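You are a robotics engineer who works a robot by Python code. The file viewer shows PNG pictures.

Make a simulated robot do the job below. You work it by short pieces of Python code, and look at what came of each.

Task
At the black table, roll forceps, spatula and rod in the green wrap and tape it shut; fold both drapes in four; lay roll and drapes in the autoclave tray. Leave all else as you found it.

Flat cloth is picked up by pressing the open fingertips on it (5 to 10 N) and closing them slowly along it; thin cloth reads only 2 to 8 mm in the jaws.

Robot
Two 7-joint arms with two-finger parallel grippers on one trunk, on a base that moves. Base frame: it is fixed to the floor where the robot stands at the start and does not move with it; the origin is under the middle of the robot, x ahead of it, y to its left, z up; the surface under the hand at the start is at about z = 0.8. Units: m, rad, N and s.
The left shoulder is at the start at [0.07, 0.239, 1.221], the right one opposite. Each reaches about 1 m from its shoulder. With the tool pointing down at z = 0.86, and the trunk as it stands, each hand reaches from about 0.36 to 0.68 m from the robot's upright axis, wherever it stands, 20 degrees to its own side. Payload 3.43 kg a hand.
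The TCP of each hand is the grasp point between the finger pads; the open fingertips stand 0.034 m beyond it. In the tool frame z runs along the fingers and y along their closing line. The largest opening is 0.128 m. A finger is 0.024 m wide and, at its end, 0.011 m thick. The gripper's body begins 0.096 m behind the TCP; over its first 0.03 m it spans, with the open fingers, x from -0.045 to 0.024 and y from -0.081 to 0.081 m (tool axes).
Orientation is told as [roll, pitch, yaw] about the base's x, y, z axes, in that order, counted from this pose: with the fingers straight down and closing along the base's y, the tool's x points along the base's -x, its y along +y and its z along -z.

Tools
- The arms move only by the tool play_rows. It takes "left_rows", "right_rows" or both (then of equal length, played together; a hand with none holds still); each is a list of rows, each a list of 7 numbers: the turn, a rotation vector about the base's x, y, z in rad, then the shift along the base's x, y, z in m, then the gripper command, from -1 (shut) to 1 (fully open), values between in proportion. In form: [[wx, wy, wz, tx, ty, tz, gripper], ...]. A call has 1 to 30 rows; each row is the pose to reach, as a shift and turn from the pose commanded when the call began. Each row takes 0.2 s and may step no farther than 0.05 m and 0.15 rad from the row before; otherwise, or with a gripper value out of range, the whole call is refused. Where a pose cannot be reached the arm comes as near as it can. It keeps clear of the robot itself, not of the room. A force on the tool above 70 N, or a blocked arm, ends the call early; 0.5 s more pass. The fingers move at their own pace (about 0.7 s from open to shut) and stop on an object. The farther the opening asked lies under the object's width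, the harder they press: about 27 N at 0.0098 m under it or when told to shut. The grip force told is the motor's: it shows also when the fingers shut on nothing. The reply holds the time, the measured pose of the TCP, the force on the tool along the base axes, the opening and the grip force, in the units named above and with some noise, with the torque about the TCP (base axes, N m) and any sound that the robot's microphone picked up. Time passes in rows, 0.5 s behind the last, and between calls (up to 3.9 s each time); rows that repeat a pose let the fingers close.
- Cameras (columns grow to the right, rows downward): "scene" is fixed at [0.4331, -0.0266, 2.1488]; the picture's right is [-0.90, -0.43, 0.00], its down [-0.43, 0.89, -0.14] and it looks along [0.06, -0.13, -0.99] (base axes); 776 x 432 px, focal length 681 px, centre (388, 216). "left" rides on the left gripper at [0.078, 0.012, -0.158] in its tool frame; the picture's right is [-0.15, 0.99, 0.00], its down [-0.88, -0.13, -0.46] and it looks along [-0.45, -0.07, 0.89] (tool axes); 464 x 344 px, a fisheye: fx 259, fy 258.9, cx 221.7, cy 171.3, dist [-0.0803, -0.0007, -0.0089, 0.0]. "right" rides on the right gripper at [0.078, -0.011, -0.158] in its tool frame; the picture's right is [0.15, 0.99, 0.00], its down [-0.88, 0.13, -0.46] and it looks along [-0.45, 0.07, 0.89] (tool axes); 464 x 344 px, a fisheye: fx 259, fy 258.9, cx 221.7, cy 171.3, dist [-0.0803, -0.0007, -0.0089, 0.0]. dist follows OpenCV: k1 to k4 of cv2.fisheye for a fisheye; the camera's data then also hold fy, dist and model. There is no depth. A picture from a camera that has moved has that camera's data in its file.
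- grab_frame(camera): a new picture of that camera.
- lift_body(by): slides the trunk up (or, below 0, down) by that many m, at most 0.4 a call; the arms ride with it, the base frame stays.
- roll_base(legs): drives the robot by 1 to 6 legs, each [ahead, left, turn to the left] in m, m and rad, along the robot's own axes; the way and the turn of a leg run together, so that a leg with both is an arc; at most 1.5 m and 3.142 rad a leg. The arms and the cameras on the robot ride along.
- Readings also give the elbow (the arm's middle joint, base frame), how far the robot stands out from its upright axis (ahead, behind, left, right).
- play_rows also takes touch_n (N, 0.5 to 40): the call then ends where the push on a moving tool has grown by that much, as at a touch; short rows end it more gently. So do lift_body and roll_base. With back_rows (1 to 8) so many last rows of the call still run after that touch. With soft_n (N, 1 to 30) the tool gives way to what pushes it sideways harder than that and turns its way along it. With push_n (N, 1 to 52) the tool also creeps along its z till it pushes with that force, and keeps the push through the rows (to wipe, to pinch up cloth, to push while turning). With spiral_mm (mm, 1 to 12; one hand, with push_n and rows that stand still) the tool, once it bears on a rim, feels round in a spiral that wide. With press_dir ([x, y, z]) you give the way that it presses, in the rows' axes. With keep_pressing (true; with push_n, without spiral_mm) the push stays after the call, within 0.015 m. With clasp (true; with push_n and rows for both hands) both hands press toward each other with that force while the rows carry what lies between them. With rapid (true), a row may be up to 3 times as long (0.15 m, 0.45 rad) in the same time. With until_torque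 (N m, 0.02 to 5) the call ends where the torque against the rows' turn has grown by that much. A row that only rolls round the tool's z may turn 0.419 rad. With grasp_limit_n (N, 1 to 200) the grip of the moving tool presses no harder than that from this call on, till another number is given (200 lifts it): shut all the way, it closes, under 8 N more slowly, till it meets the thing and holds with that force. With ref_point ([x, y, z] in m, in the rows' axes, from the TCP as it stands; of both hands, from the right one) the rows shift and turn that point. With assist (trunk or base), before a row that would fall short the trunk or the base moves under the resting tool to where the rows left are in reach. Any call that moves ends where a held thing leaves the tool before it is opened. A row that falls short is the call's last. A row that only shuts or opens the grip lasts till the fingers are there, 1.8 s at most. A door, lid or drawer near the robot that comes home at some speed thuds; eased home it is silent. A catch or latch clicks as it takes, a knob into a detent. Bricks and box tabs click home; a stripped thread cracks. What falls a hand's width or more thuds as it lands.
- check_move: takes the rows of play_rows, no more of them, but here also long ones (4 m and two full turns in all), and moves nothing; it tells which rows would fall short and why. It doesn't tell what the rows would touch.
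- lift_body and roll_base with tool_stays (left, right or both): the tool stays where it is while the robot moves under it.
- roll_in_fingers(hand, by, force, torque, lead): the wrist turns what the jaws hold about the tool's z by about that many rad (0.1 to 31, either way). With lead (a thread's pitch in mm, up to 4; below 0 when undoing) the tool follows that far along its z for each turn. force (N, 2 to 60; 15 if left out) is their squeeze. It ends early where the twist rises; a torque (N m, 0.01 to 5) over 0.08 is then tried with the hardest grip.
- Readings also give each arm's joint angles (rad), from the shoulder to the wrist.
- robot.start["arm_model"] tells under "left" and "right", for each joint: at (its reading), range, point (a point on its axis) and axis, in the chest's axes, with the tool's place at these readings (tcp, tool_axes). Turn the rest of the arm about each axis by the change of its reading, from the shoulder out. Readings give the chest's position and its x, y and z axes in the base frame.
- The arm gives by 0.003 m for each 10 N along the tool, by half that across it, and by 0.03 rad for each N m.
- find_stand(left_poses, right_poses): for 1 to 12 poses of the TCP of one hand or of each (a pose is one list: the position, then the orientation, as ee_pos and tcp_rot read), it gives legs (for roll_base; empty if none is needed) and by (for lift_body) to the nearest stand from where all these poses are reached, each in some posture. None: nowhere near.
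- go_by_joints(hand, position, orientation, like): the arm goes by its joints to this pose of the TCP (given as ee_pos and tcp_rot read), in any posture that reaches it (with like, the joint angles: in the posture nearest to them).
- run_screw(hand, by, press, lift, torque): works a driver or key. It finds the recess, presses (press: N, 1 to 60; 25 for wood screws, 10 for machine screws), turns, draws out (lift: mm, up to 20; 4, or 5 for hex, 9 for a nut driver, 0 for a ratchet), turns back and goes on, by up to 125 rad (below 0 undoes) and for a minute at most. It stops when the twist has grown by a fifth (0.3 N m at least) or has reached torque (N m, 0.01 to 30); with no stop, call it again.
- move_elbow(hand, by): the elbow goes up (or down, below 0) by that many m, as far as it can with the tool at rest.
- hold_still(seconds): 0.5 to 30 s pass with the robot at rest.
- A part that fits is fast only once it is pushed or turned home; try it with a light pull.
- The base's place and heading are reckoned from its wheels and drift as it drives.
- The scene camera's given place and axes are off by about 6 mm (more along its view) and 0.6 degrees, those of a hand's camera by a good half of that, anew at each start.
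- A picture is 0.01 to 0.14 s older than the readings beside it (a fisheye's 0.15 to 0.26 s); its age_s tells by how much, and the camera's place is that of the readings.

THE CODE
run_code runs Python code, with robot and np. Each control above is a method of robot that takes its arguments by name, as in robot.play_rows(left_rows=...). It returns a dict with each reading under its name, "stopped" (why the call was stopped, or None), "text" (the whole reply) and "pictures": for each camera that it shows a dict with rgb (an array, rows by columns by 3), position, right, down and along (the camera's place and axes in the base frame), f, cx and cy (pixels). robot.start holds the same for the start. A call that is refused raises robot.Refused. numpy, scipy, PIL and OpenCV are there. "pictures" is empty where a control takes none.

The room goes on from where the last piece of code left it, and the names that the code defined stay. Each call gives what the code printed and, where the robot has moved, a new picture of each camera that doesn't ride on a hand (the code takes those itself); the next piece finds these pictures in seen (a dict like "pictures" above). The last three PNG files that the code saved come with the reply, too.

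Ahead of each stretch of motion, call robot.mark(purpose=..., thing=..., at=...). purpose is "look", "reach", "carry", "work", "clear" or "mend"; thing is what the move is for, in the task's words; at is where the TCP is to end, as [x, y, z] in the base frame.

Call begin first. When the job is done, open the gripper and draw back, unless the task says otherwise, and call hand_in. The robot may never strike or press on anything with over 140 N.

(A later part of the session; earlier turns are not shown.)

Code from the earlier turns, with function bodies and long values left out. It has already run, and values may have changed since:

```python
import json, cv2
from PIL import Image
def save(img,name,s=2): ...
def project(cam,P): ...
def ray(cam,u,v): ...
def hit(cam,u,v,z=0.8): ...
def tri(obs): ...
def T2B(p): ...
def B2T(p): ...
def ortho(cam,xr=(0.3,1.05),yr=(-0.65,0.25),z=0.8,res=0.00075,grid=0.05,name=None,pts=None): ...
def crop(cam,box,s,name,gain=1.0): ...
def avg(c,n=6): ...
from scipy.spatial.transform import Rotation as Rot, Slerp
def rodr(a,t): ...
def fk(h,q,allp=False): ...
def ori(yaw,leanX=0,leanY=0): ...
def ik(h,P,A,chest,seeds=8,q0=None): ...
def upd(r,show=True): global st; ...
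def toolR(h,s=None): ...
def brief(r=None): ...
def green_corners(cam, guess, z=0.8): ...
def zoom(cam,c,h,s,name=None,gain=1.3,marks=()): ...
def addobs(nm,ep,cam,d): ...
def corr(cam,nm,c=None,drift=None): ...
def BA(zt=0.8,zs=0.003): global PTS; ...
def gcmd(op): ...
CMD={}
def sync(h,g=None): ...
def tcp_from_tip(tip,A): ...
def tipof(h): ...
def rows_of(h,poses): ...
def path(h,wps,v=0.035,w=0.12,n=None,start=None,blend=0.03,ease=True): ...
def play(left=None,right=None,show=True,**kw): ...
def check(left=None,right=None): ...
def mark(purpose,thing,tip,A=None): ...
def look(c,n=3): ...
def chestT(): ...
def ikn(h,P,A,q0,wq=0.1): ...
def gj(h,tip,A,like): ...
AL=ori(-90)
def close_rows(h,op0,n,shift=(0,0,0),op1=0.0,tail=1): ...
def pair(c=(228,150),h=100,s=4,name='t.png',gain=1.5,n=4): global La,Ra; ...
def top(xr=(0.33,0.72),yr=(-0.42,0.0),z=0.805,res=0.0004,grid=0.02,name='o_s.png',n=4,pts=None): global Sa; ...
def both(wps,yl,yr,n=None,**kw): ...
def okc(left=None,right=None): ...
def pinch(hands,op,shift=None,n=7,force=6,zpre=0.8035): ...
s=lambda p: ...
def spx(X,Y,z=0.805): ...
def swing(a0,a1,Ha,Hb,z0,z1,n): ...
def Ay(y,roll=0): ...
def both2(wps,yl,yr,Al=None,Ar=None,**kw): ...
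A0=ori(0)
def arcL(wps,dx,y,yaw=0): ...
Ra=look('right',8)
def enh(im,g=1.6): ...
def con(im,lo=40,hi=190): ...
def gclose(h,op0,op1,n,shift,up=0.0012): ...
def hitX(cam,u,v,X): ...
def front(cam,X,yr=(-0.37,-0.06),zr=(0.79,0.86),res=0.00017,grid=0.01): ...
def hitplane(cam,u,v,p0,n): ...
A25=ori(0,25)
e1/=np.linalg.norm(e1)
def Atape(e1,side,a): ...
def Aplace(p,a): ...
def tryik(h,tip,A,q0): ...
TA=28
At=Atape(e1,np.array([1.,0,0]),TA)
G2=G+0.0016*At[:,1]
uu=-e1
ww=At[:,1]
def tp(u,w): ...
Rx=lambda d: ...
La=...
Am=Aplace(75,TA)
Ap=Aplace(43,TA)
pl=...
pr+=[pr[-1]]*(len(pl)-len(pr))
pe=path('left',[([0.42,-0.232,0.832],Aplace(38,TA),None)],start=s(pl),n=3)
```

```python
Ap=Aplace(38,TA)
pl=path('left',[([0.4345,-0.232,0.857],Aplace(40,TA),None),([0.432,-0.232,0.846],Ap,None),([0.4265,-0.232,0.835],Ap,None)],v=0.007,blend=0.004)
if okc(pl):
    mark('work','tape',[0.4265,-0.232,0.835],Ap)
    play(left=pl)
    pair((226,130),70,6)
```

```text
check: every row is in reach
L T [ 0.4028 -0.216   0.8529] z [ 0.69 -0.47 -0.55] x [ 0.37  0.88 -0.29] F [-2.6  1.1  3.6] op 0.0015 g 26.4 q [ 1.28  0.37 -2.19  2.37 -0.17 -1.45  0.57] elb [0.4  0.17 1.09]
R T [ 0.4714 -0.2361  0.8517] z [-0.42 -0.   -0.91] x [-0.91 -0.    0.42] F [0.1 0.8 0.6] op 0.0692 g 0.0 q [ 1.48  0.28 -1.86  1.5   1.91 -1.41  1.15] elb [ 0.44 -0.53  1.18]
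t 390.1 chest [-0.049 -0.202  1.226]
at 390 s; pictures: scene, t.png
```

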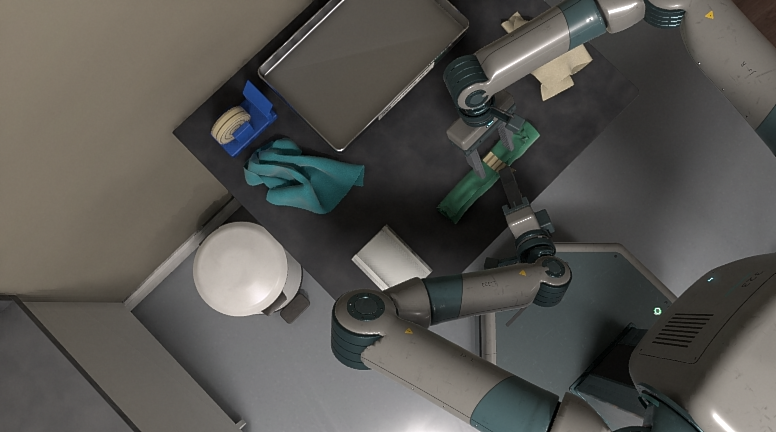

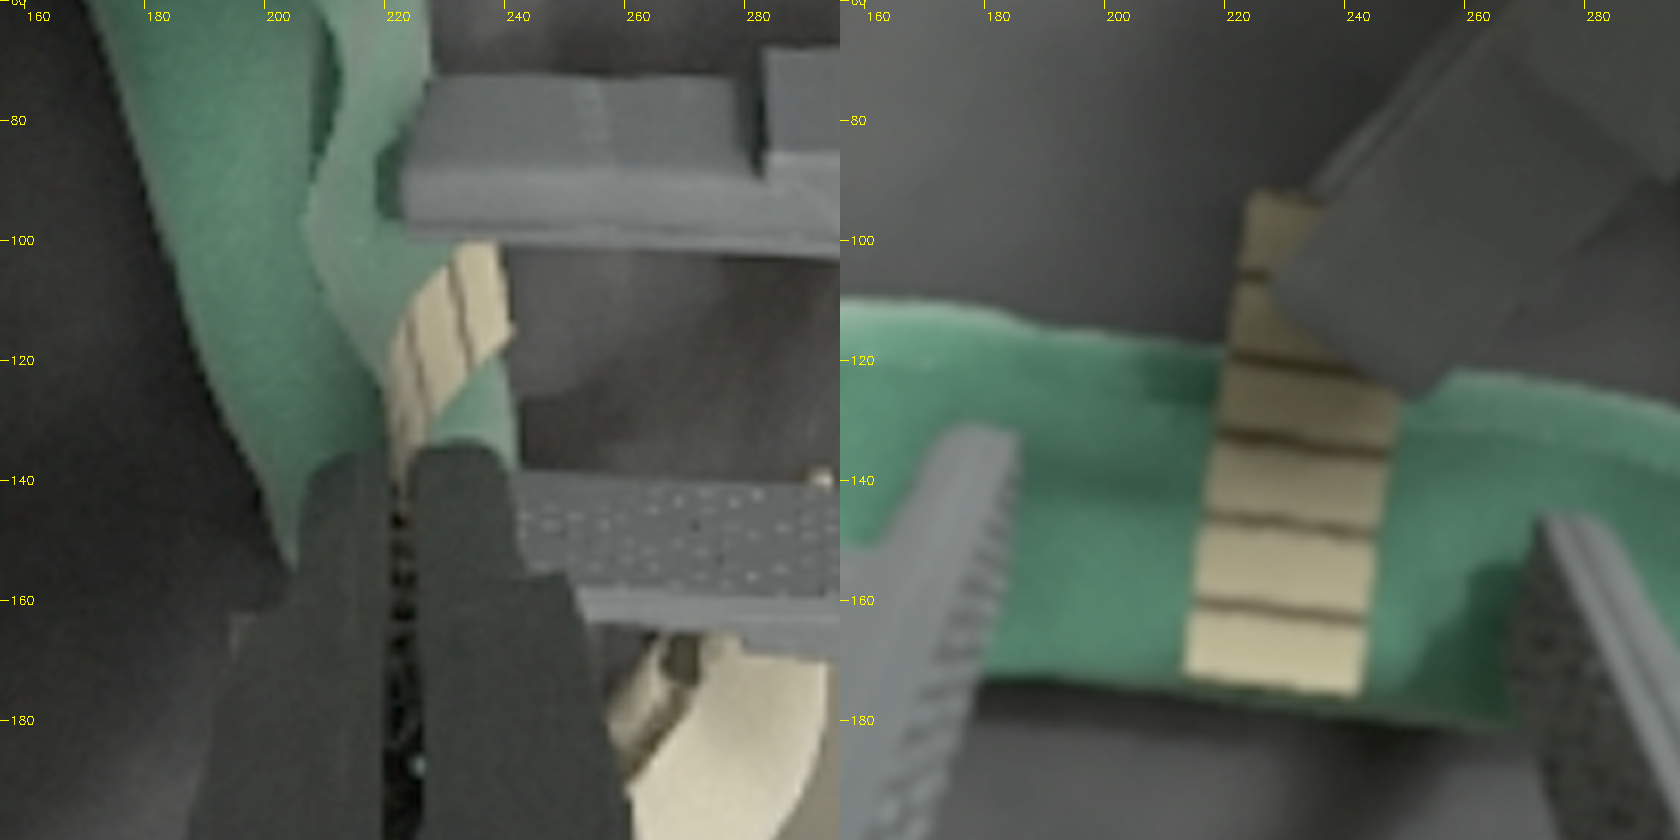

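```python
A10=ori(0,12)
pr=path('right',[([0.458,-0.236,0.833],ori(0,21),gcmd(0.06)),([0.459,-0.234,0.835],ori(0,15),gcmd(0.02)),([0.458,-0.2335,0.828],A10,gcmd(0.003))],v=0.004,blend=0.003)
pr+=[pr[-1]]
pr2=path('right',[([0.458,-0.2335,0.808],A10,None)],start=s(pr),n=7,ease=False)
pl2=path('left',[([0.4265,-0.232,0.829],Ap,None)],n=7,ease=False)
cl=CMD['left']
if okc([(cl['p'],cl['A'],cl['g'])]*len(pr)+pl2,pr+pr2):
    mark('work','tape',[0.458,-0.2335,0.812],A10)
    play(right=pr,show=False)
    play(left=pl2,right=pr2,touch_n=3.5)
    print(tipof('right'),tipof('left'))
    pair((226,130),70,6)
```

```text
check: every row is in reach
STOPPED: stopped in row 7 (right hand): the force on the tool changed by as much as was asked; the commanded pose now lies on the row's line, as far along as the tool got
L T [ 0.4023 -0.2162  0.8493] z [ 0.69 -0.47 -0.55] x [ 0.37  0.88 -0.29] F [-2.4  1.3  3.4] op 0.0015 g 26.9 q [ 1.27  0.37 -2.19  2.37 -0.17 -1.44  0.57] elb [0.4  0.17 1.09]
R T [ 0.4652 -0.2328  0.8486] z [-0.21 -0.   -0.98] x [-0.98 -0.    0.21] F [-0.1  1.1  1.7] op 0.003 g 0.1 q [ 1.52  0.32 -1.9   1.72  1.68 -1.28  1.36] elb [ 0.43 -0.54  1.2 ]
t 394.5 chest [-0.049 -0.202  1.226]
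[ 0.45800233 -0.23292049  0.81536843] [ 0.425833   -0.23213466  0.83057807]
at 395 s; pictures: scene, t.png
```

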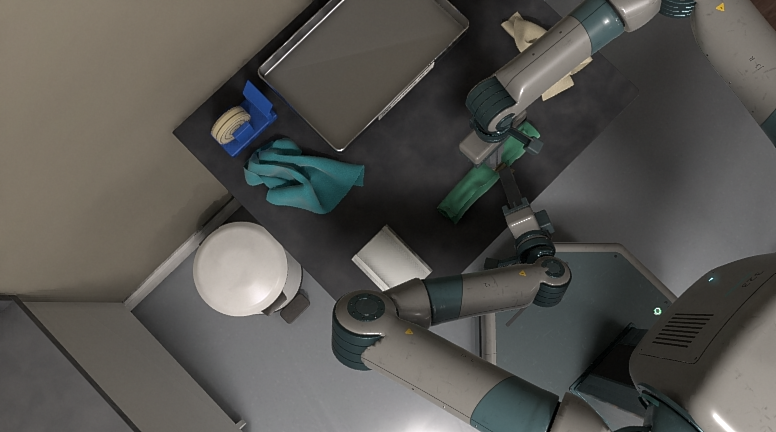

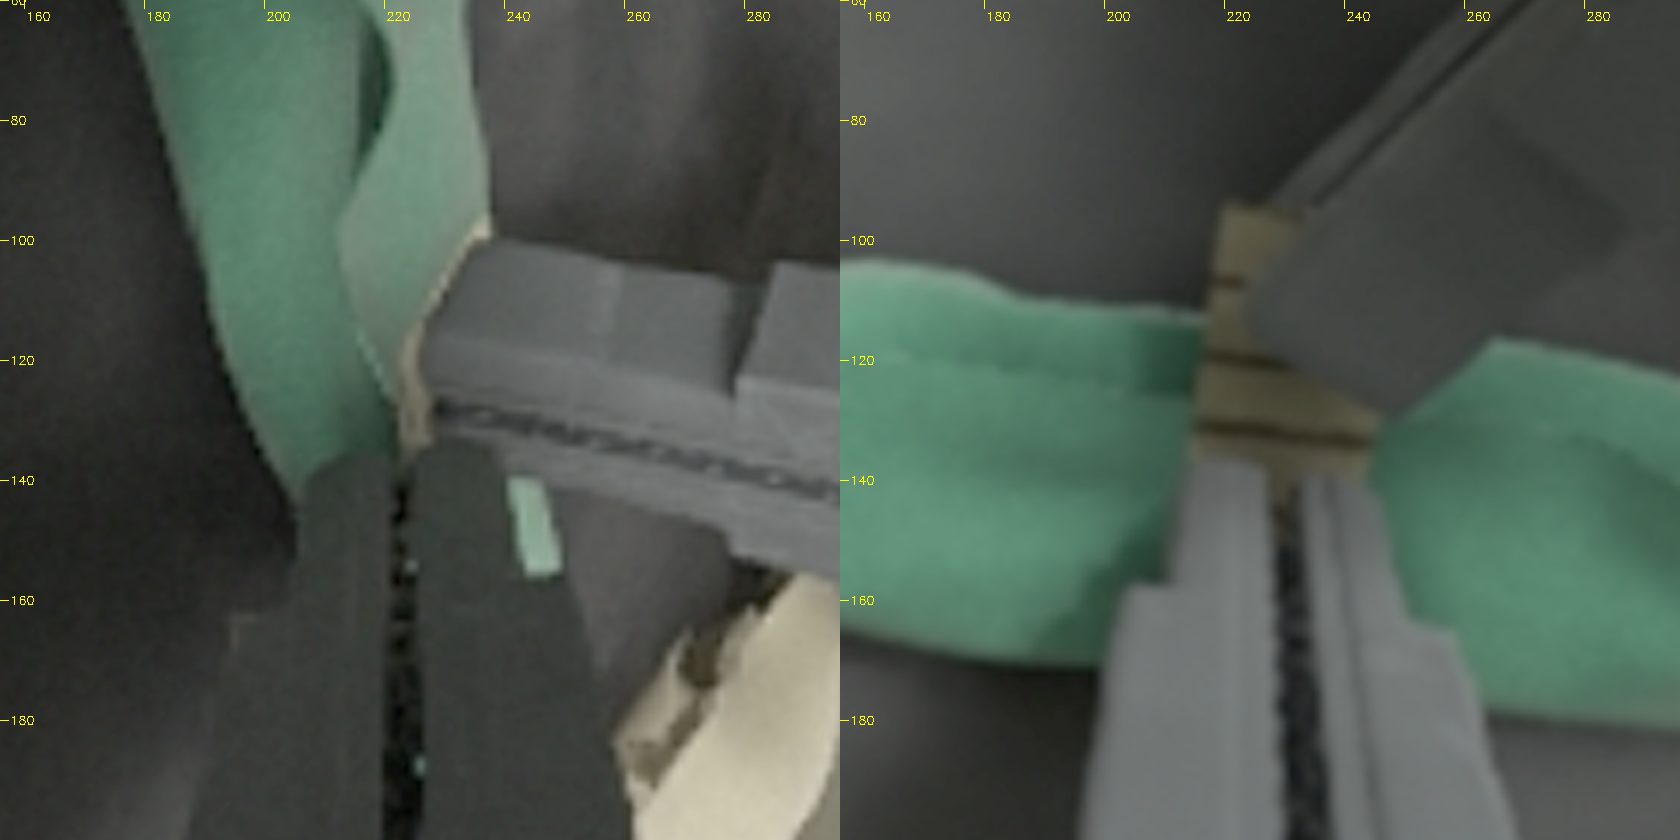

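```python
cl=CMD['left'];c=cl['p']
pl=[(c,Ap,-1),(c,Ap,gcmd(0.008)),(c+[-0.001,0,0.001],Ap,gcmd(0.013))]
pl+=path('left',[([0.405,-0.226,0.832],Ap,gcmd(0.014)),([0.39,-0.205,0.835],Ap,None)],start=s(pl),v=0.008,blend=0.005)
pr=path('right',[([0.458,-0.2335,0.8142],A10,None)],n=2)
pr+=[pr[-1]]*(len(pl)-2)
if okc(pl,pr):
    mark('clear','tape',[0.39,-0.205,0.835],Ap)
    play(left=pl,right=pr)
    pair((236,130),80,5)
```

```text
check: every row is in reach
L T [ 0.3664 -0.1889  0.8542] z [ 0.7  -0.47 -0.54] x [ 0.37  0.88 -0.29] F [-2.4  0.8  3.1] op 0.0129 g 0.1 q [ 1.18  0.44 -2.19  2.46 -0.27 -1.52  0.49] elb [0.37 0.2  1.06]
R T [ 0.4654 -0.2337  0.8484] z [-0.21  0.   -0.98] x [-0.98 -0.    0.21] F [-0.   1.2  2.6] op 0.003 g 0.1 q [ 1.52  0.32 -1.9   1.72  1.68 -1.27  1.36] elb [ 0.43 -0.54  1.2 ]
t 397.0 chest [-0.049 -0.202  1.227]
at 397 s; pictures: scene, t.png
```

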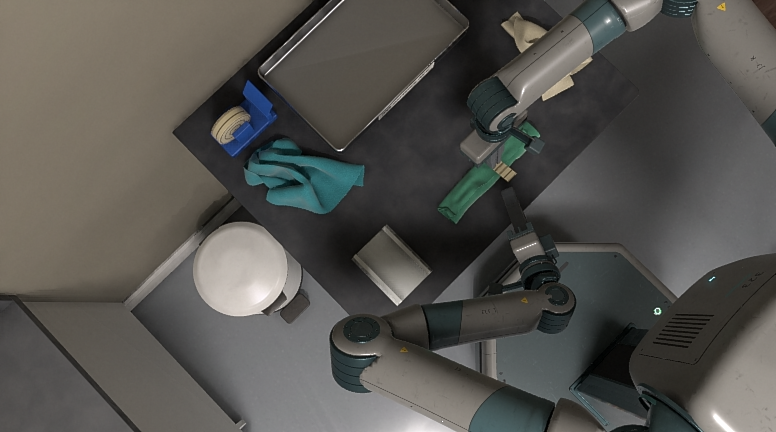

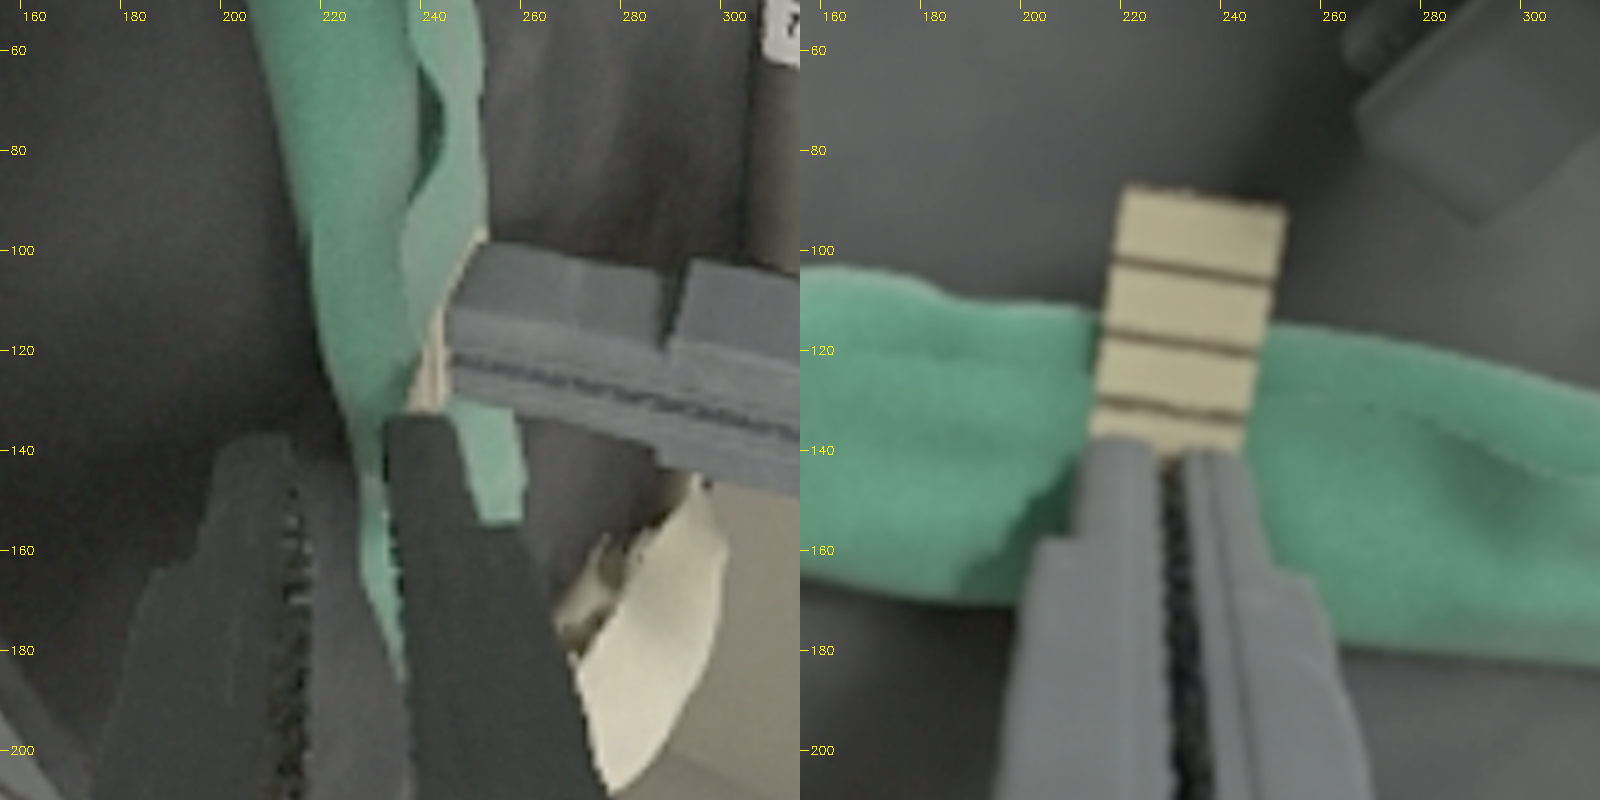

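```python
pr=path('right',[([0.458,-0.2335,0.835],A10,None)],n=4)
pr+=path('right',[([0.47,-0.26,0.87],ori(0,10),None),([0.50,-0.43,0.93],A0,gcmd(0.022))],start=s(pr),v=0.03)
cl=CMD['left']
pl=[(cl['p'],cl['A'],cl['g'])]*4
pl+=path('left',[([0.40,-0.21,0.85],Aplace(60,20),gcmd(0.03)),([0.451,-0.234,0.862],AL,gcmd(0.066))],w=0.11,v=0.02)
n=max(len(pl),len(pr));pl+=[pl[-1]]*(n-len(pl));pr+=[pr[-1]]*(n-len(pr))
if okc(pl,pr):
    mark('reach','tape',[0.451,-0.234,0.862],AL)
    play(left=pl,right=pr)
    pair((226,150),140,3)
```

```text
check: every row is in reach
L T [ 0.4512 -0.234   0.8962] z [ 0.01  0.   -1.  ] x [0. 1. 0.] F [-0.1  0.3 -0.2] op 0.065 g 0.1 q [ 1.57  0.2  -1.83  1.85  1.49 -1.32  0.08] elb [0.44 0.09 1.22]
R T [ 0.5    -0.4307  0.9642] z [ 0.  0. -1.] x [-1. -0. -0.] F [-0.6  0.6 -0.2] op 0.022 g 0.1 q [ 1.76  0.79 -1.9   1.99  1.61 -1.34  1.18] elb [ 0.34 -0.72  1.28]
t 401.4 chest [-0.049 -0.204  1.228]
at 401 s; pictures: scene, t.png
```

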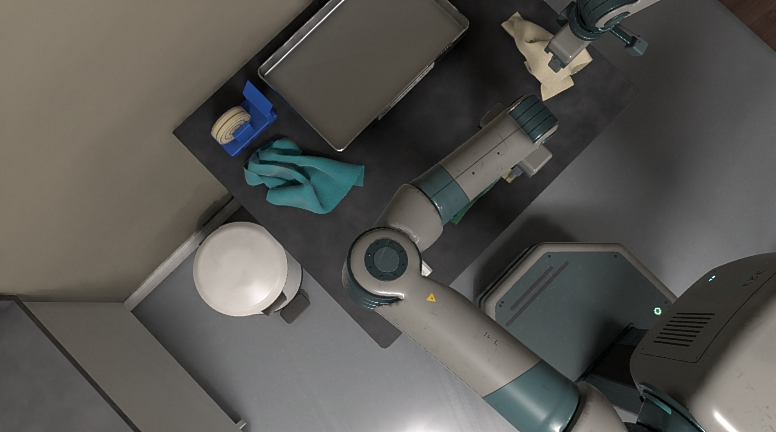

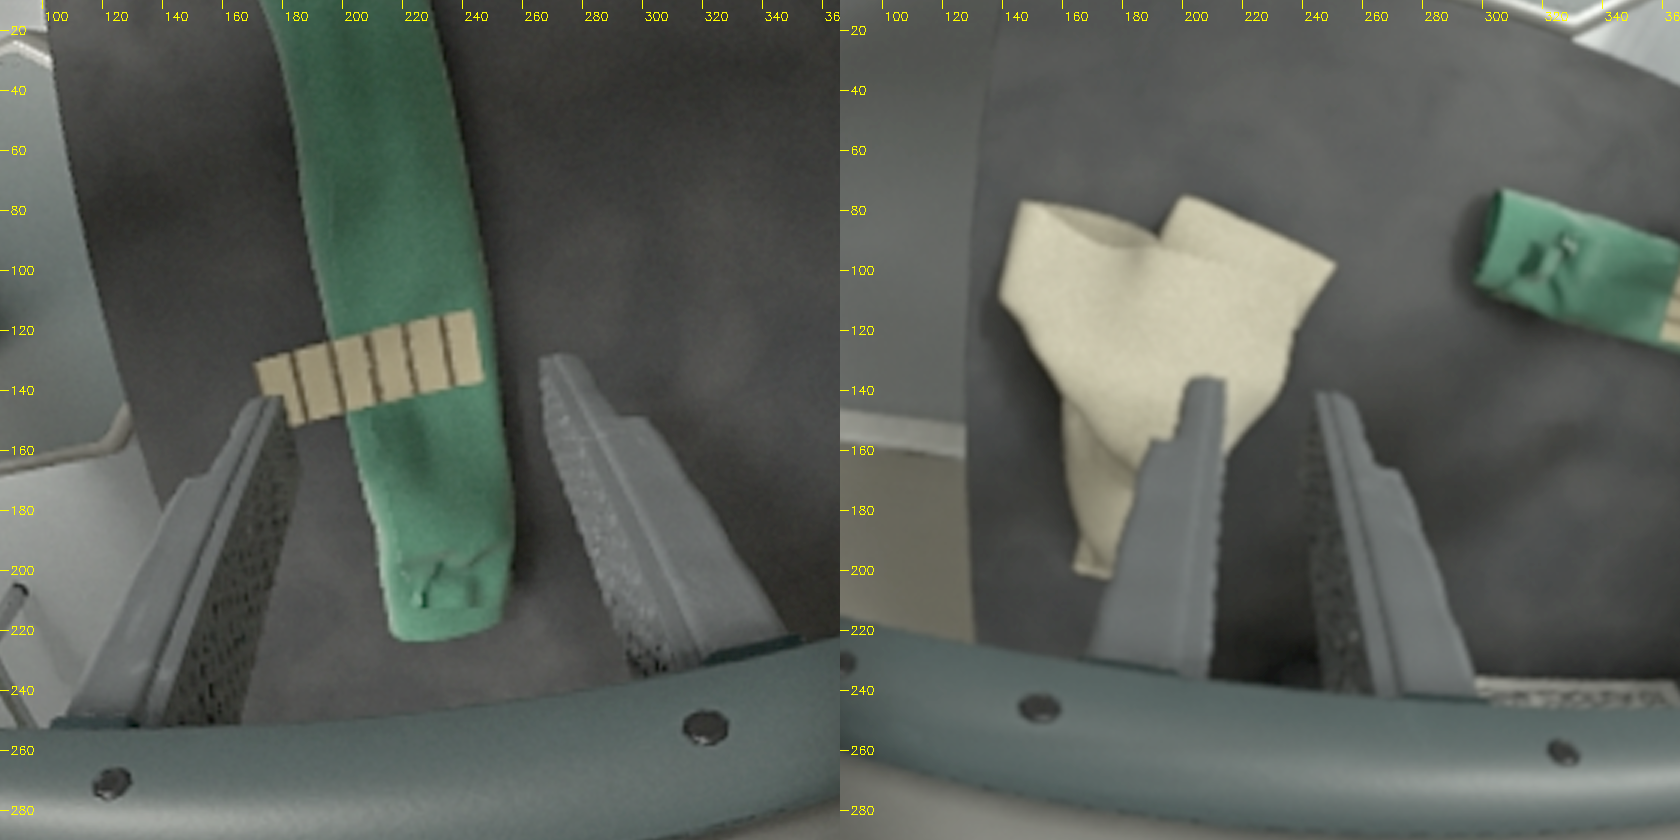

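```python
Rbeige=Ra
a=ortho(La,(0.39,0.50),(-0.36,-0.12),0.82,0.00015,grid=0.01)
b=ortho(Ra,(0.39,0.50),(-0.36,-0.12),0.82,0.00015,grid=0.01)
Image.fromarray(np.vstack([con(a,20,180),con(b,30,200)])).save('o_l.png')
```

```text
at 401 s; pictures: o_l.png
```

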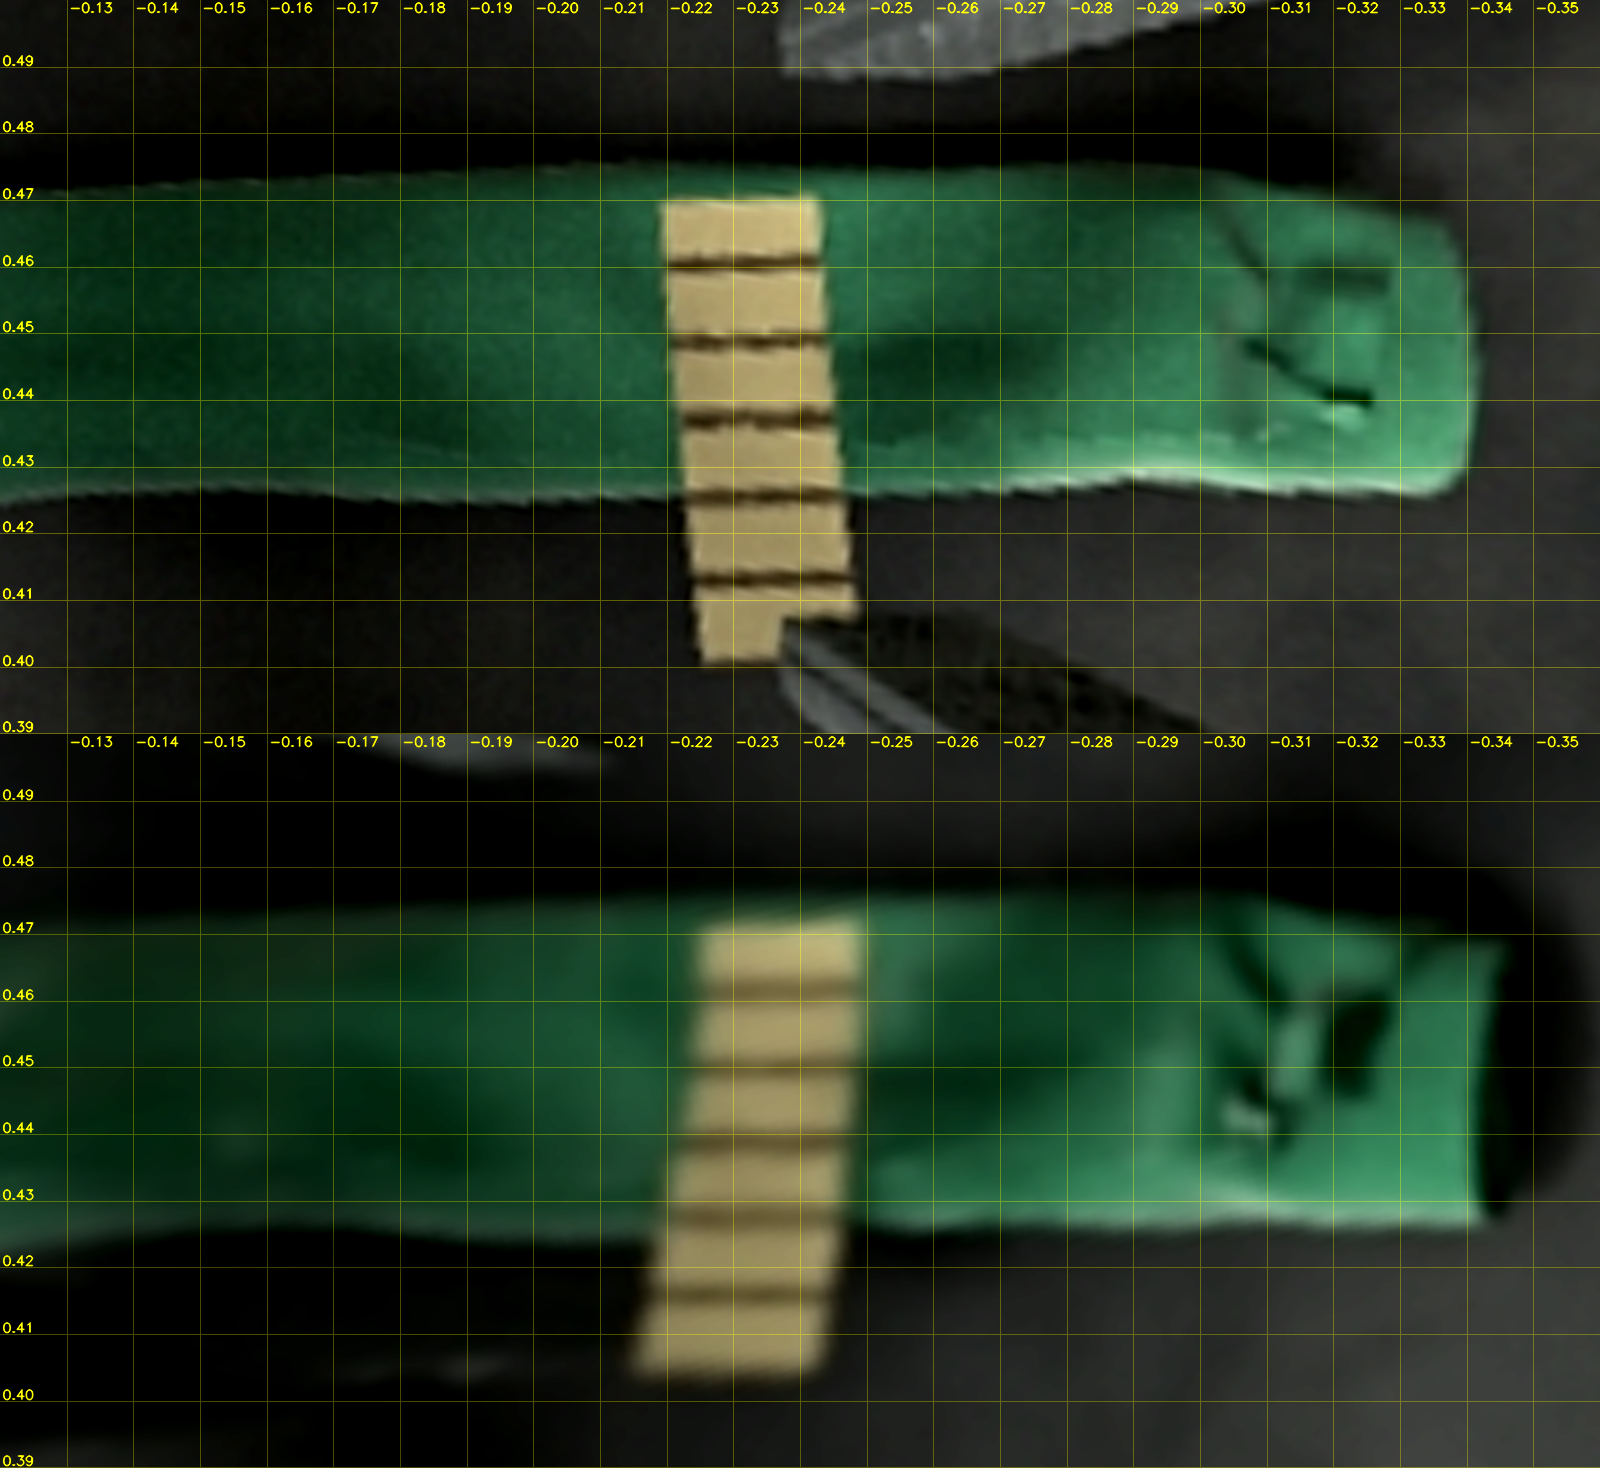

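```python
mark('work','tape',[0.454,-0.230,0.8042],AL)
pl=path('left',[([0.4515,-0.230,0.835],AL,gcmd(0.064)),([0.4515,-0.230,0.8048],AL,None)],v=0.009)
play(left=pl)
La=look('left',4);Ra=look('right',4)
Image.fromarray(np.hstack([zoom(La,(215,150),60,7,gain=1.5),zoom(Ra,(365,115),40,10,gain=1.5)[:800].repeat(1,0)[:840] if False else cv2.resize(zoom(Ra,(365,115),40,10,gain=1.5),(840,840))])).save('t.png')
```

```text
L T [ 0.4524 -0.2305  0.8384] z [ 0.01  0.   -1.  ] x [0. 1. 0.] F [0.1 0.1 0.4] op 0.065 g 0.0 q [ 1.48  0.19 -1.88  1.8   1.4  -1.28  0.07] elb [0.44 0.09 1.18]
R T [ 0.5    -0.4307  0.9641] z [ 0.  0. -1.] x [-1. -0. -0.] F [-0.3  0.6  0. ] op 0.022 g 0.1 q [ 1.76  0.79 -1.9   1.99  1.61 -1.34  1.18] elb [ 0.34 -0.72  1.28]
t 403.4 chest [-0.049 -0.204  1.228]
at 403 s; pictures: scene, t.png
```

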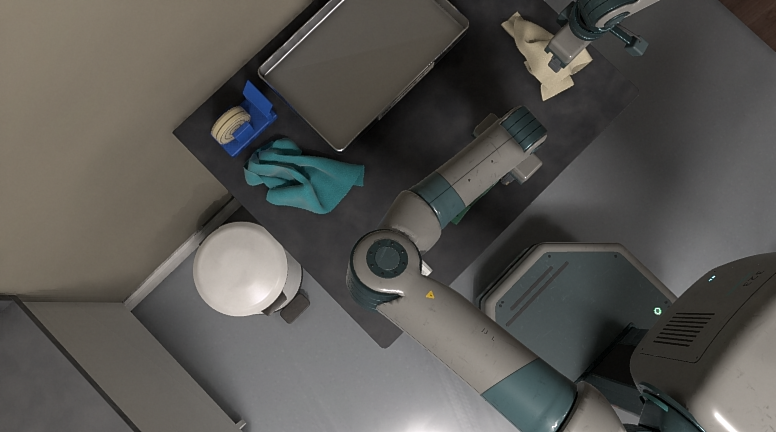

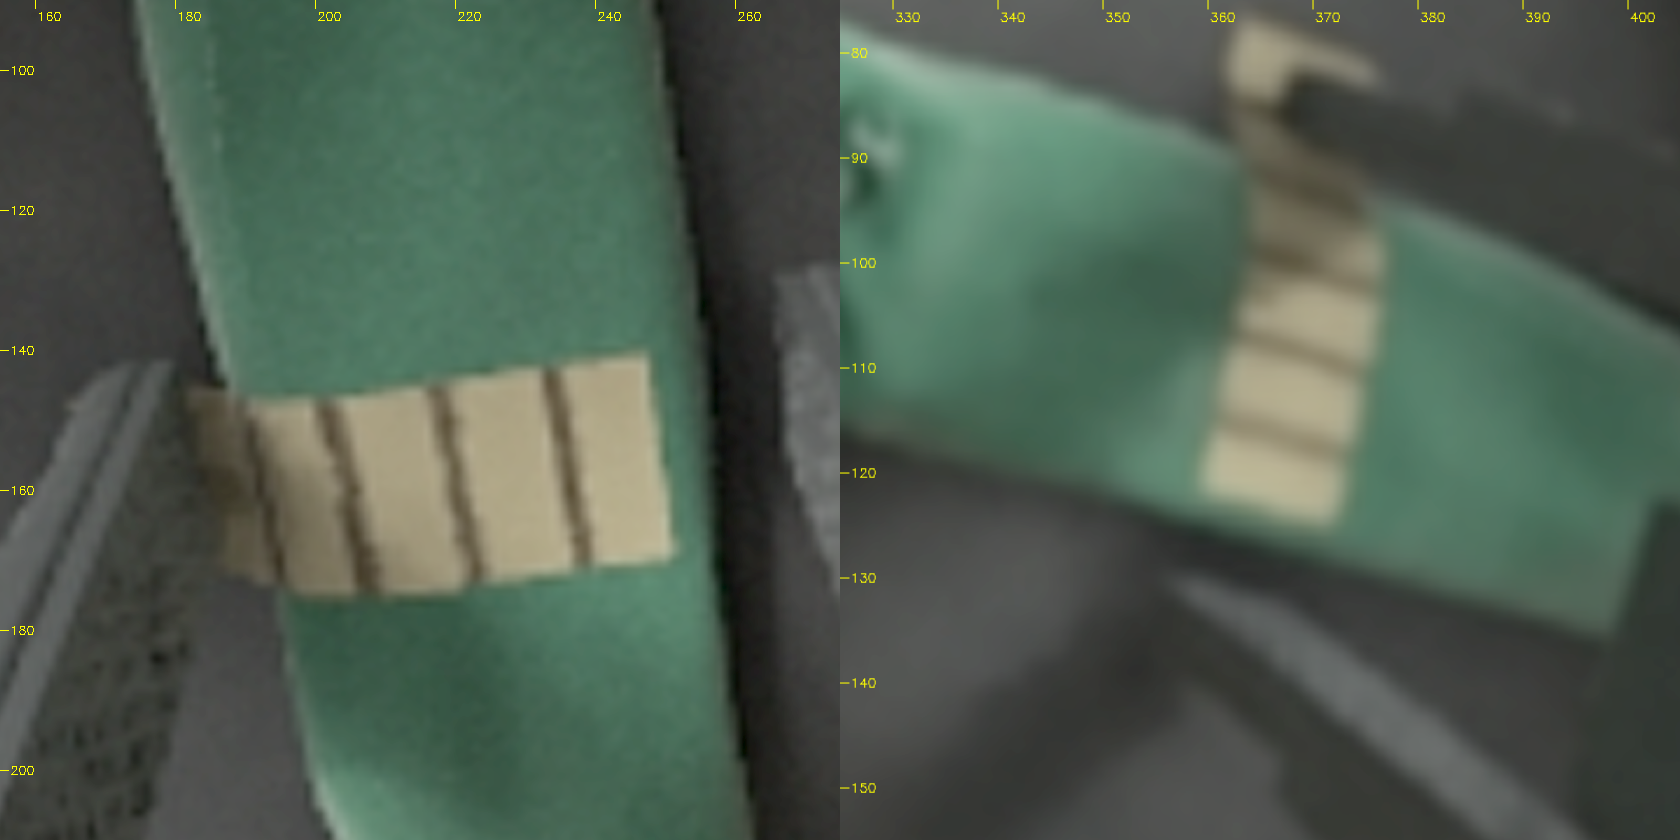

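```python
pl=gclose('left',0.06,0.026,7,(0.002,0,0),up=0.0)
pl+=[pl[-1]]*2
play(left=pl,grasp_limit_n=4)
def two(cl=(215,150),cr=(365,115),hr=40):
    global La,Ra
    La=look('left',4);Ra=look('right',4)
    Image.fromarray(np.hstack([zoom(La,cl,60,7,gain=1.5),cv2.resize(zoom(Ra,cr,hr,10,gain=1.5),(840,840))])).save('t.png')
two()
```

```text
L T [ 0.4517 -0.2304  0.8387] z [-0.  0. -1.] x [0.01 1.   0.  ] F [-5.5 -1.2  0.9] op 0.0376 g 3.5 q [ 1.48  0.19 -1.88  1.8   1.4  -1.27  0.06] elb [0.44 0.09 1.18]
R T [ 0.4997 -0.4308  0.9642] z [ 0.  0. -1.] x [-1. -0. -0.] F [-0.1  0.7 -0.1] op 0.022 g 0.1 q [ 1.76  0.79 -1.9   1.99  1.61 -1.34  1.18] elb [ 0.34 -0.72  1.28]
t 406.5 chest [-0.049 -0.204  1.228]
at 407 s; pictures: scene, t.png
```

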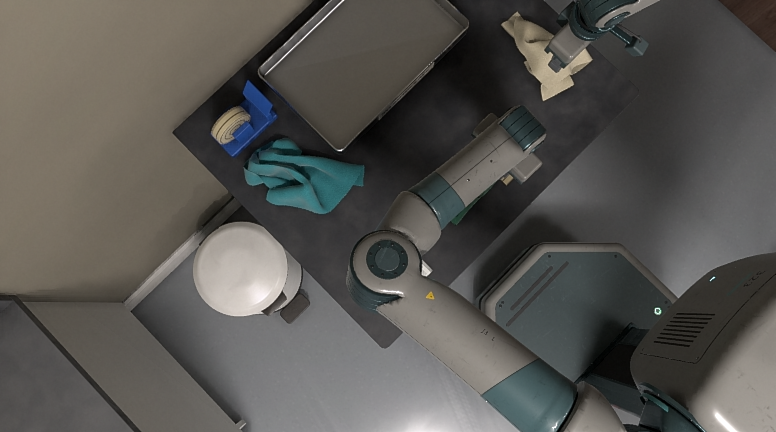

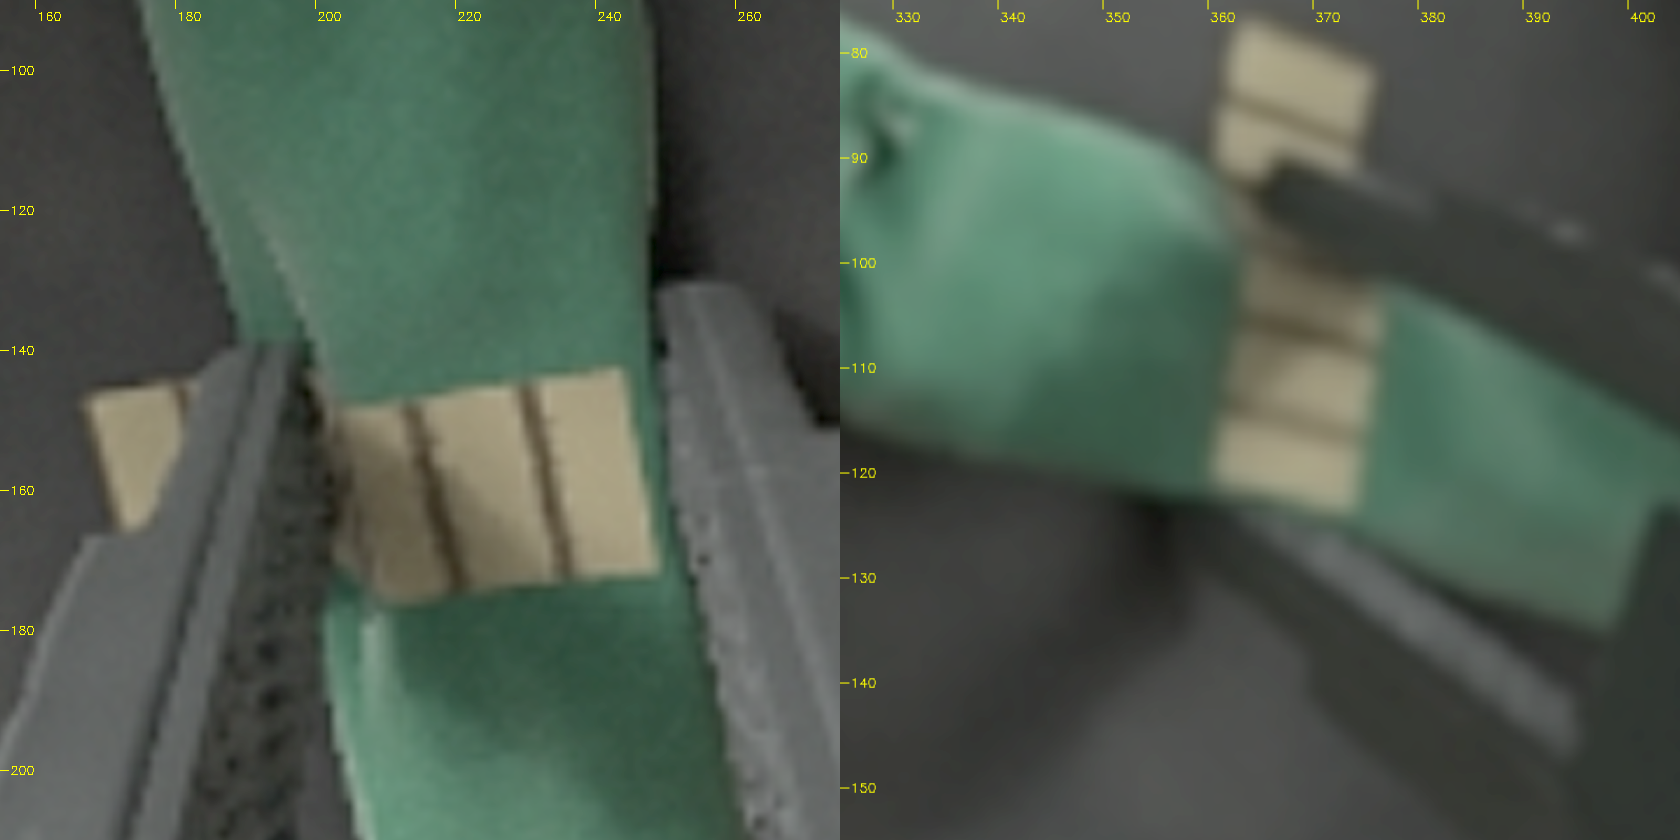

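```python
mark('mend','tape',[0.44,-0.230,0.818],AL)
pl=path('left',[([0.448,-0.230,0.8048],AL,None)],n=3)
pl+=[pl[-1]]*3
play(left=pl)
pl=path('left',[([0.445,-0.230,0.809],AL,None),([0.439,-0.230,0.817],AL,None)],v=0.003,blend=0.002)
play(left=pl,touch_n=6)
two()
```

```text
L T [ 0.4489 -0.2302  0.8394] z [ 0. -0. -1.] x [0.01 1.   0.  ] F [ 0.7 -0.2  2.9] op 0.0342 g 4.9 q [ 1.48  0.19 -1.88  1.81  1.4  -1.28  0.08] elb [0.44 0.09 1.18]
R T [ 0.5    -0.4307  0.9642] z [ 0.  0. -1.] x [-1. -0. -0.] F [-0.2  0.9 -0.1] op 0.022 g 0.0 q [ 1.76  0.79 -1.9   1.99  1.61 -1.34  1.18] elb [ 0.34 -0.72  1.28]
t 407.8 chest [-0.049 -0.204  1.228]
STOPPED: stopped in row 7 (left hand): the held thing left the tool; the commanded pose is now the measured one
L T [ 0.4396 -0.23    0.8509] z [ 0. -0. -1.] x [ 0.01  1.   -0.  ] F [ 0.3 -0.2 -0.2] op 0.0243 g 0.3 q [ 1.5   0.2  -1.87  1.86  1.4  -1.29  0.11] elb [0.44 0.1  1.19]
R T [ 0.4999 -0.4306  0.9642] z [ 0.  0. -1.] x [-1. -0. -0.] F [-0.4  0.7 -0.1] op 0.022 g 0.1 q [ 1.76  0.79 -1.9   1.99  1.61 -1.34  1.18] elb [ 0.34 -0.72  1.28]
t 409.9 chest [-0.049 -0.204  1.228]
at 414 s; pictures: scene, t.png
```

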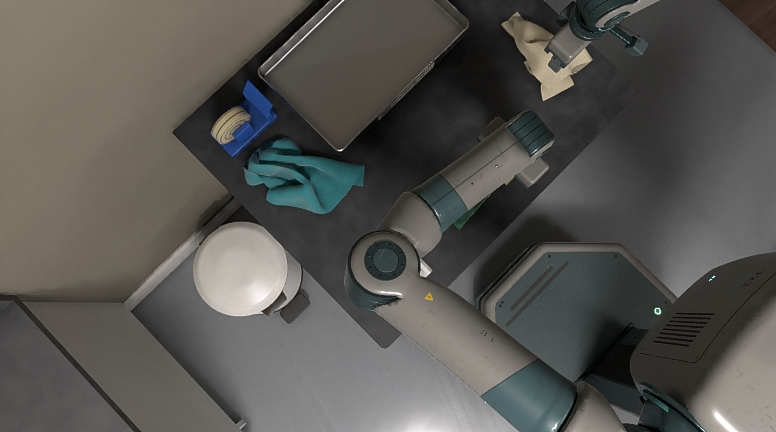

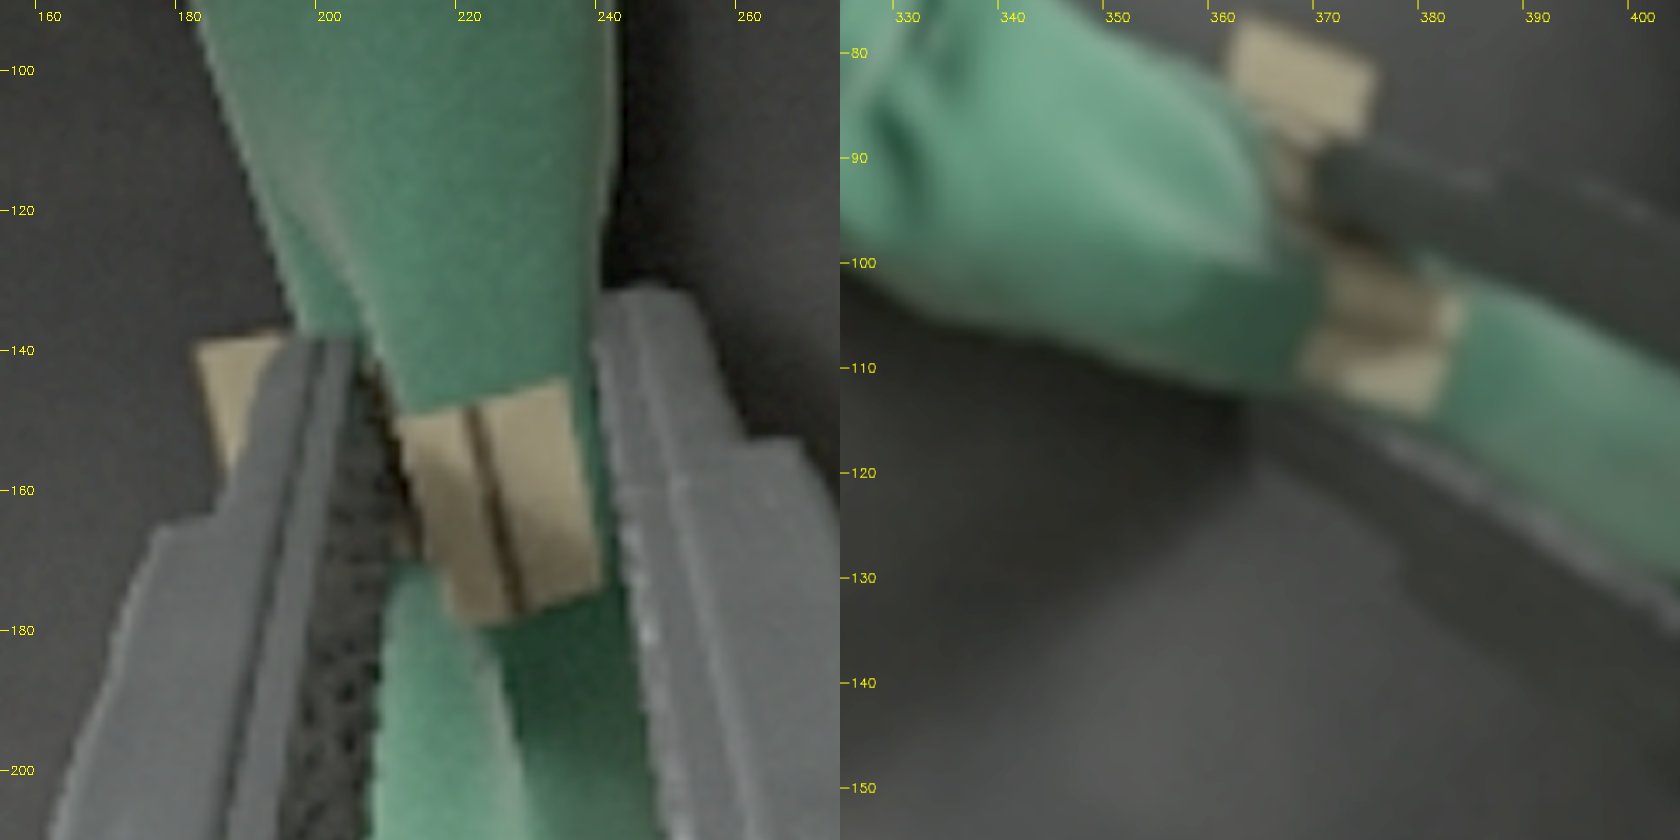

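```python
La=look('left',6);Ra=look('right',6)
a=ortho(La,(0.38,0.49),(-0.36,-0.08),0.81,0.00015,grid=0.01)
b=ortho(Ra,(0.38,0.49),(-0.36,-0.08),0.81,0.00015,grid=0.01)
Image.fromarray(np.vstack([con(a,20,180),con(b,30,200)])).save('o_l.png')
zoom(Ra,(350,100),60,9,'r.png',gain=1.4)
```

```text
at 414 s; pictures: o_l.png, r.png
```

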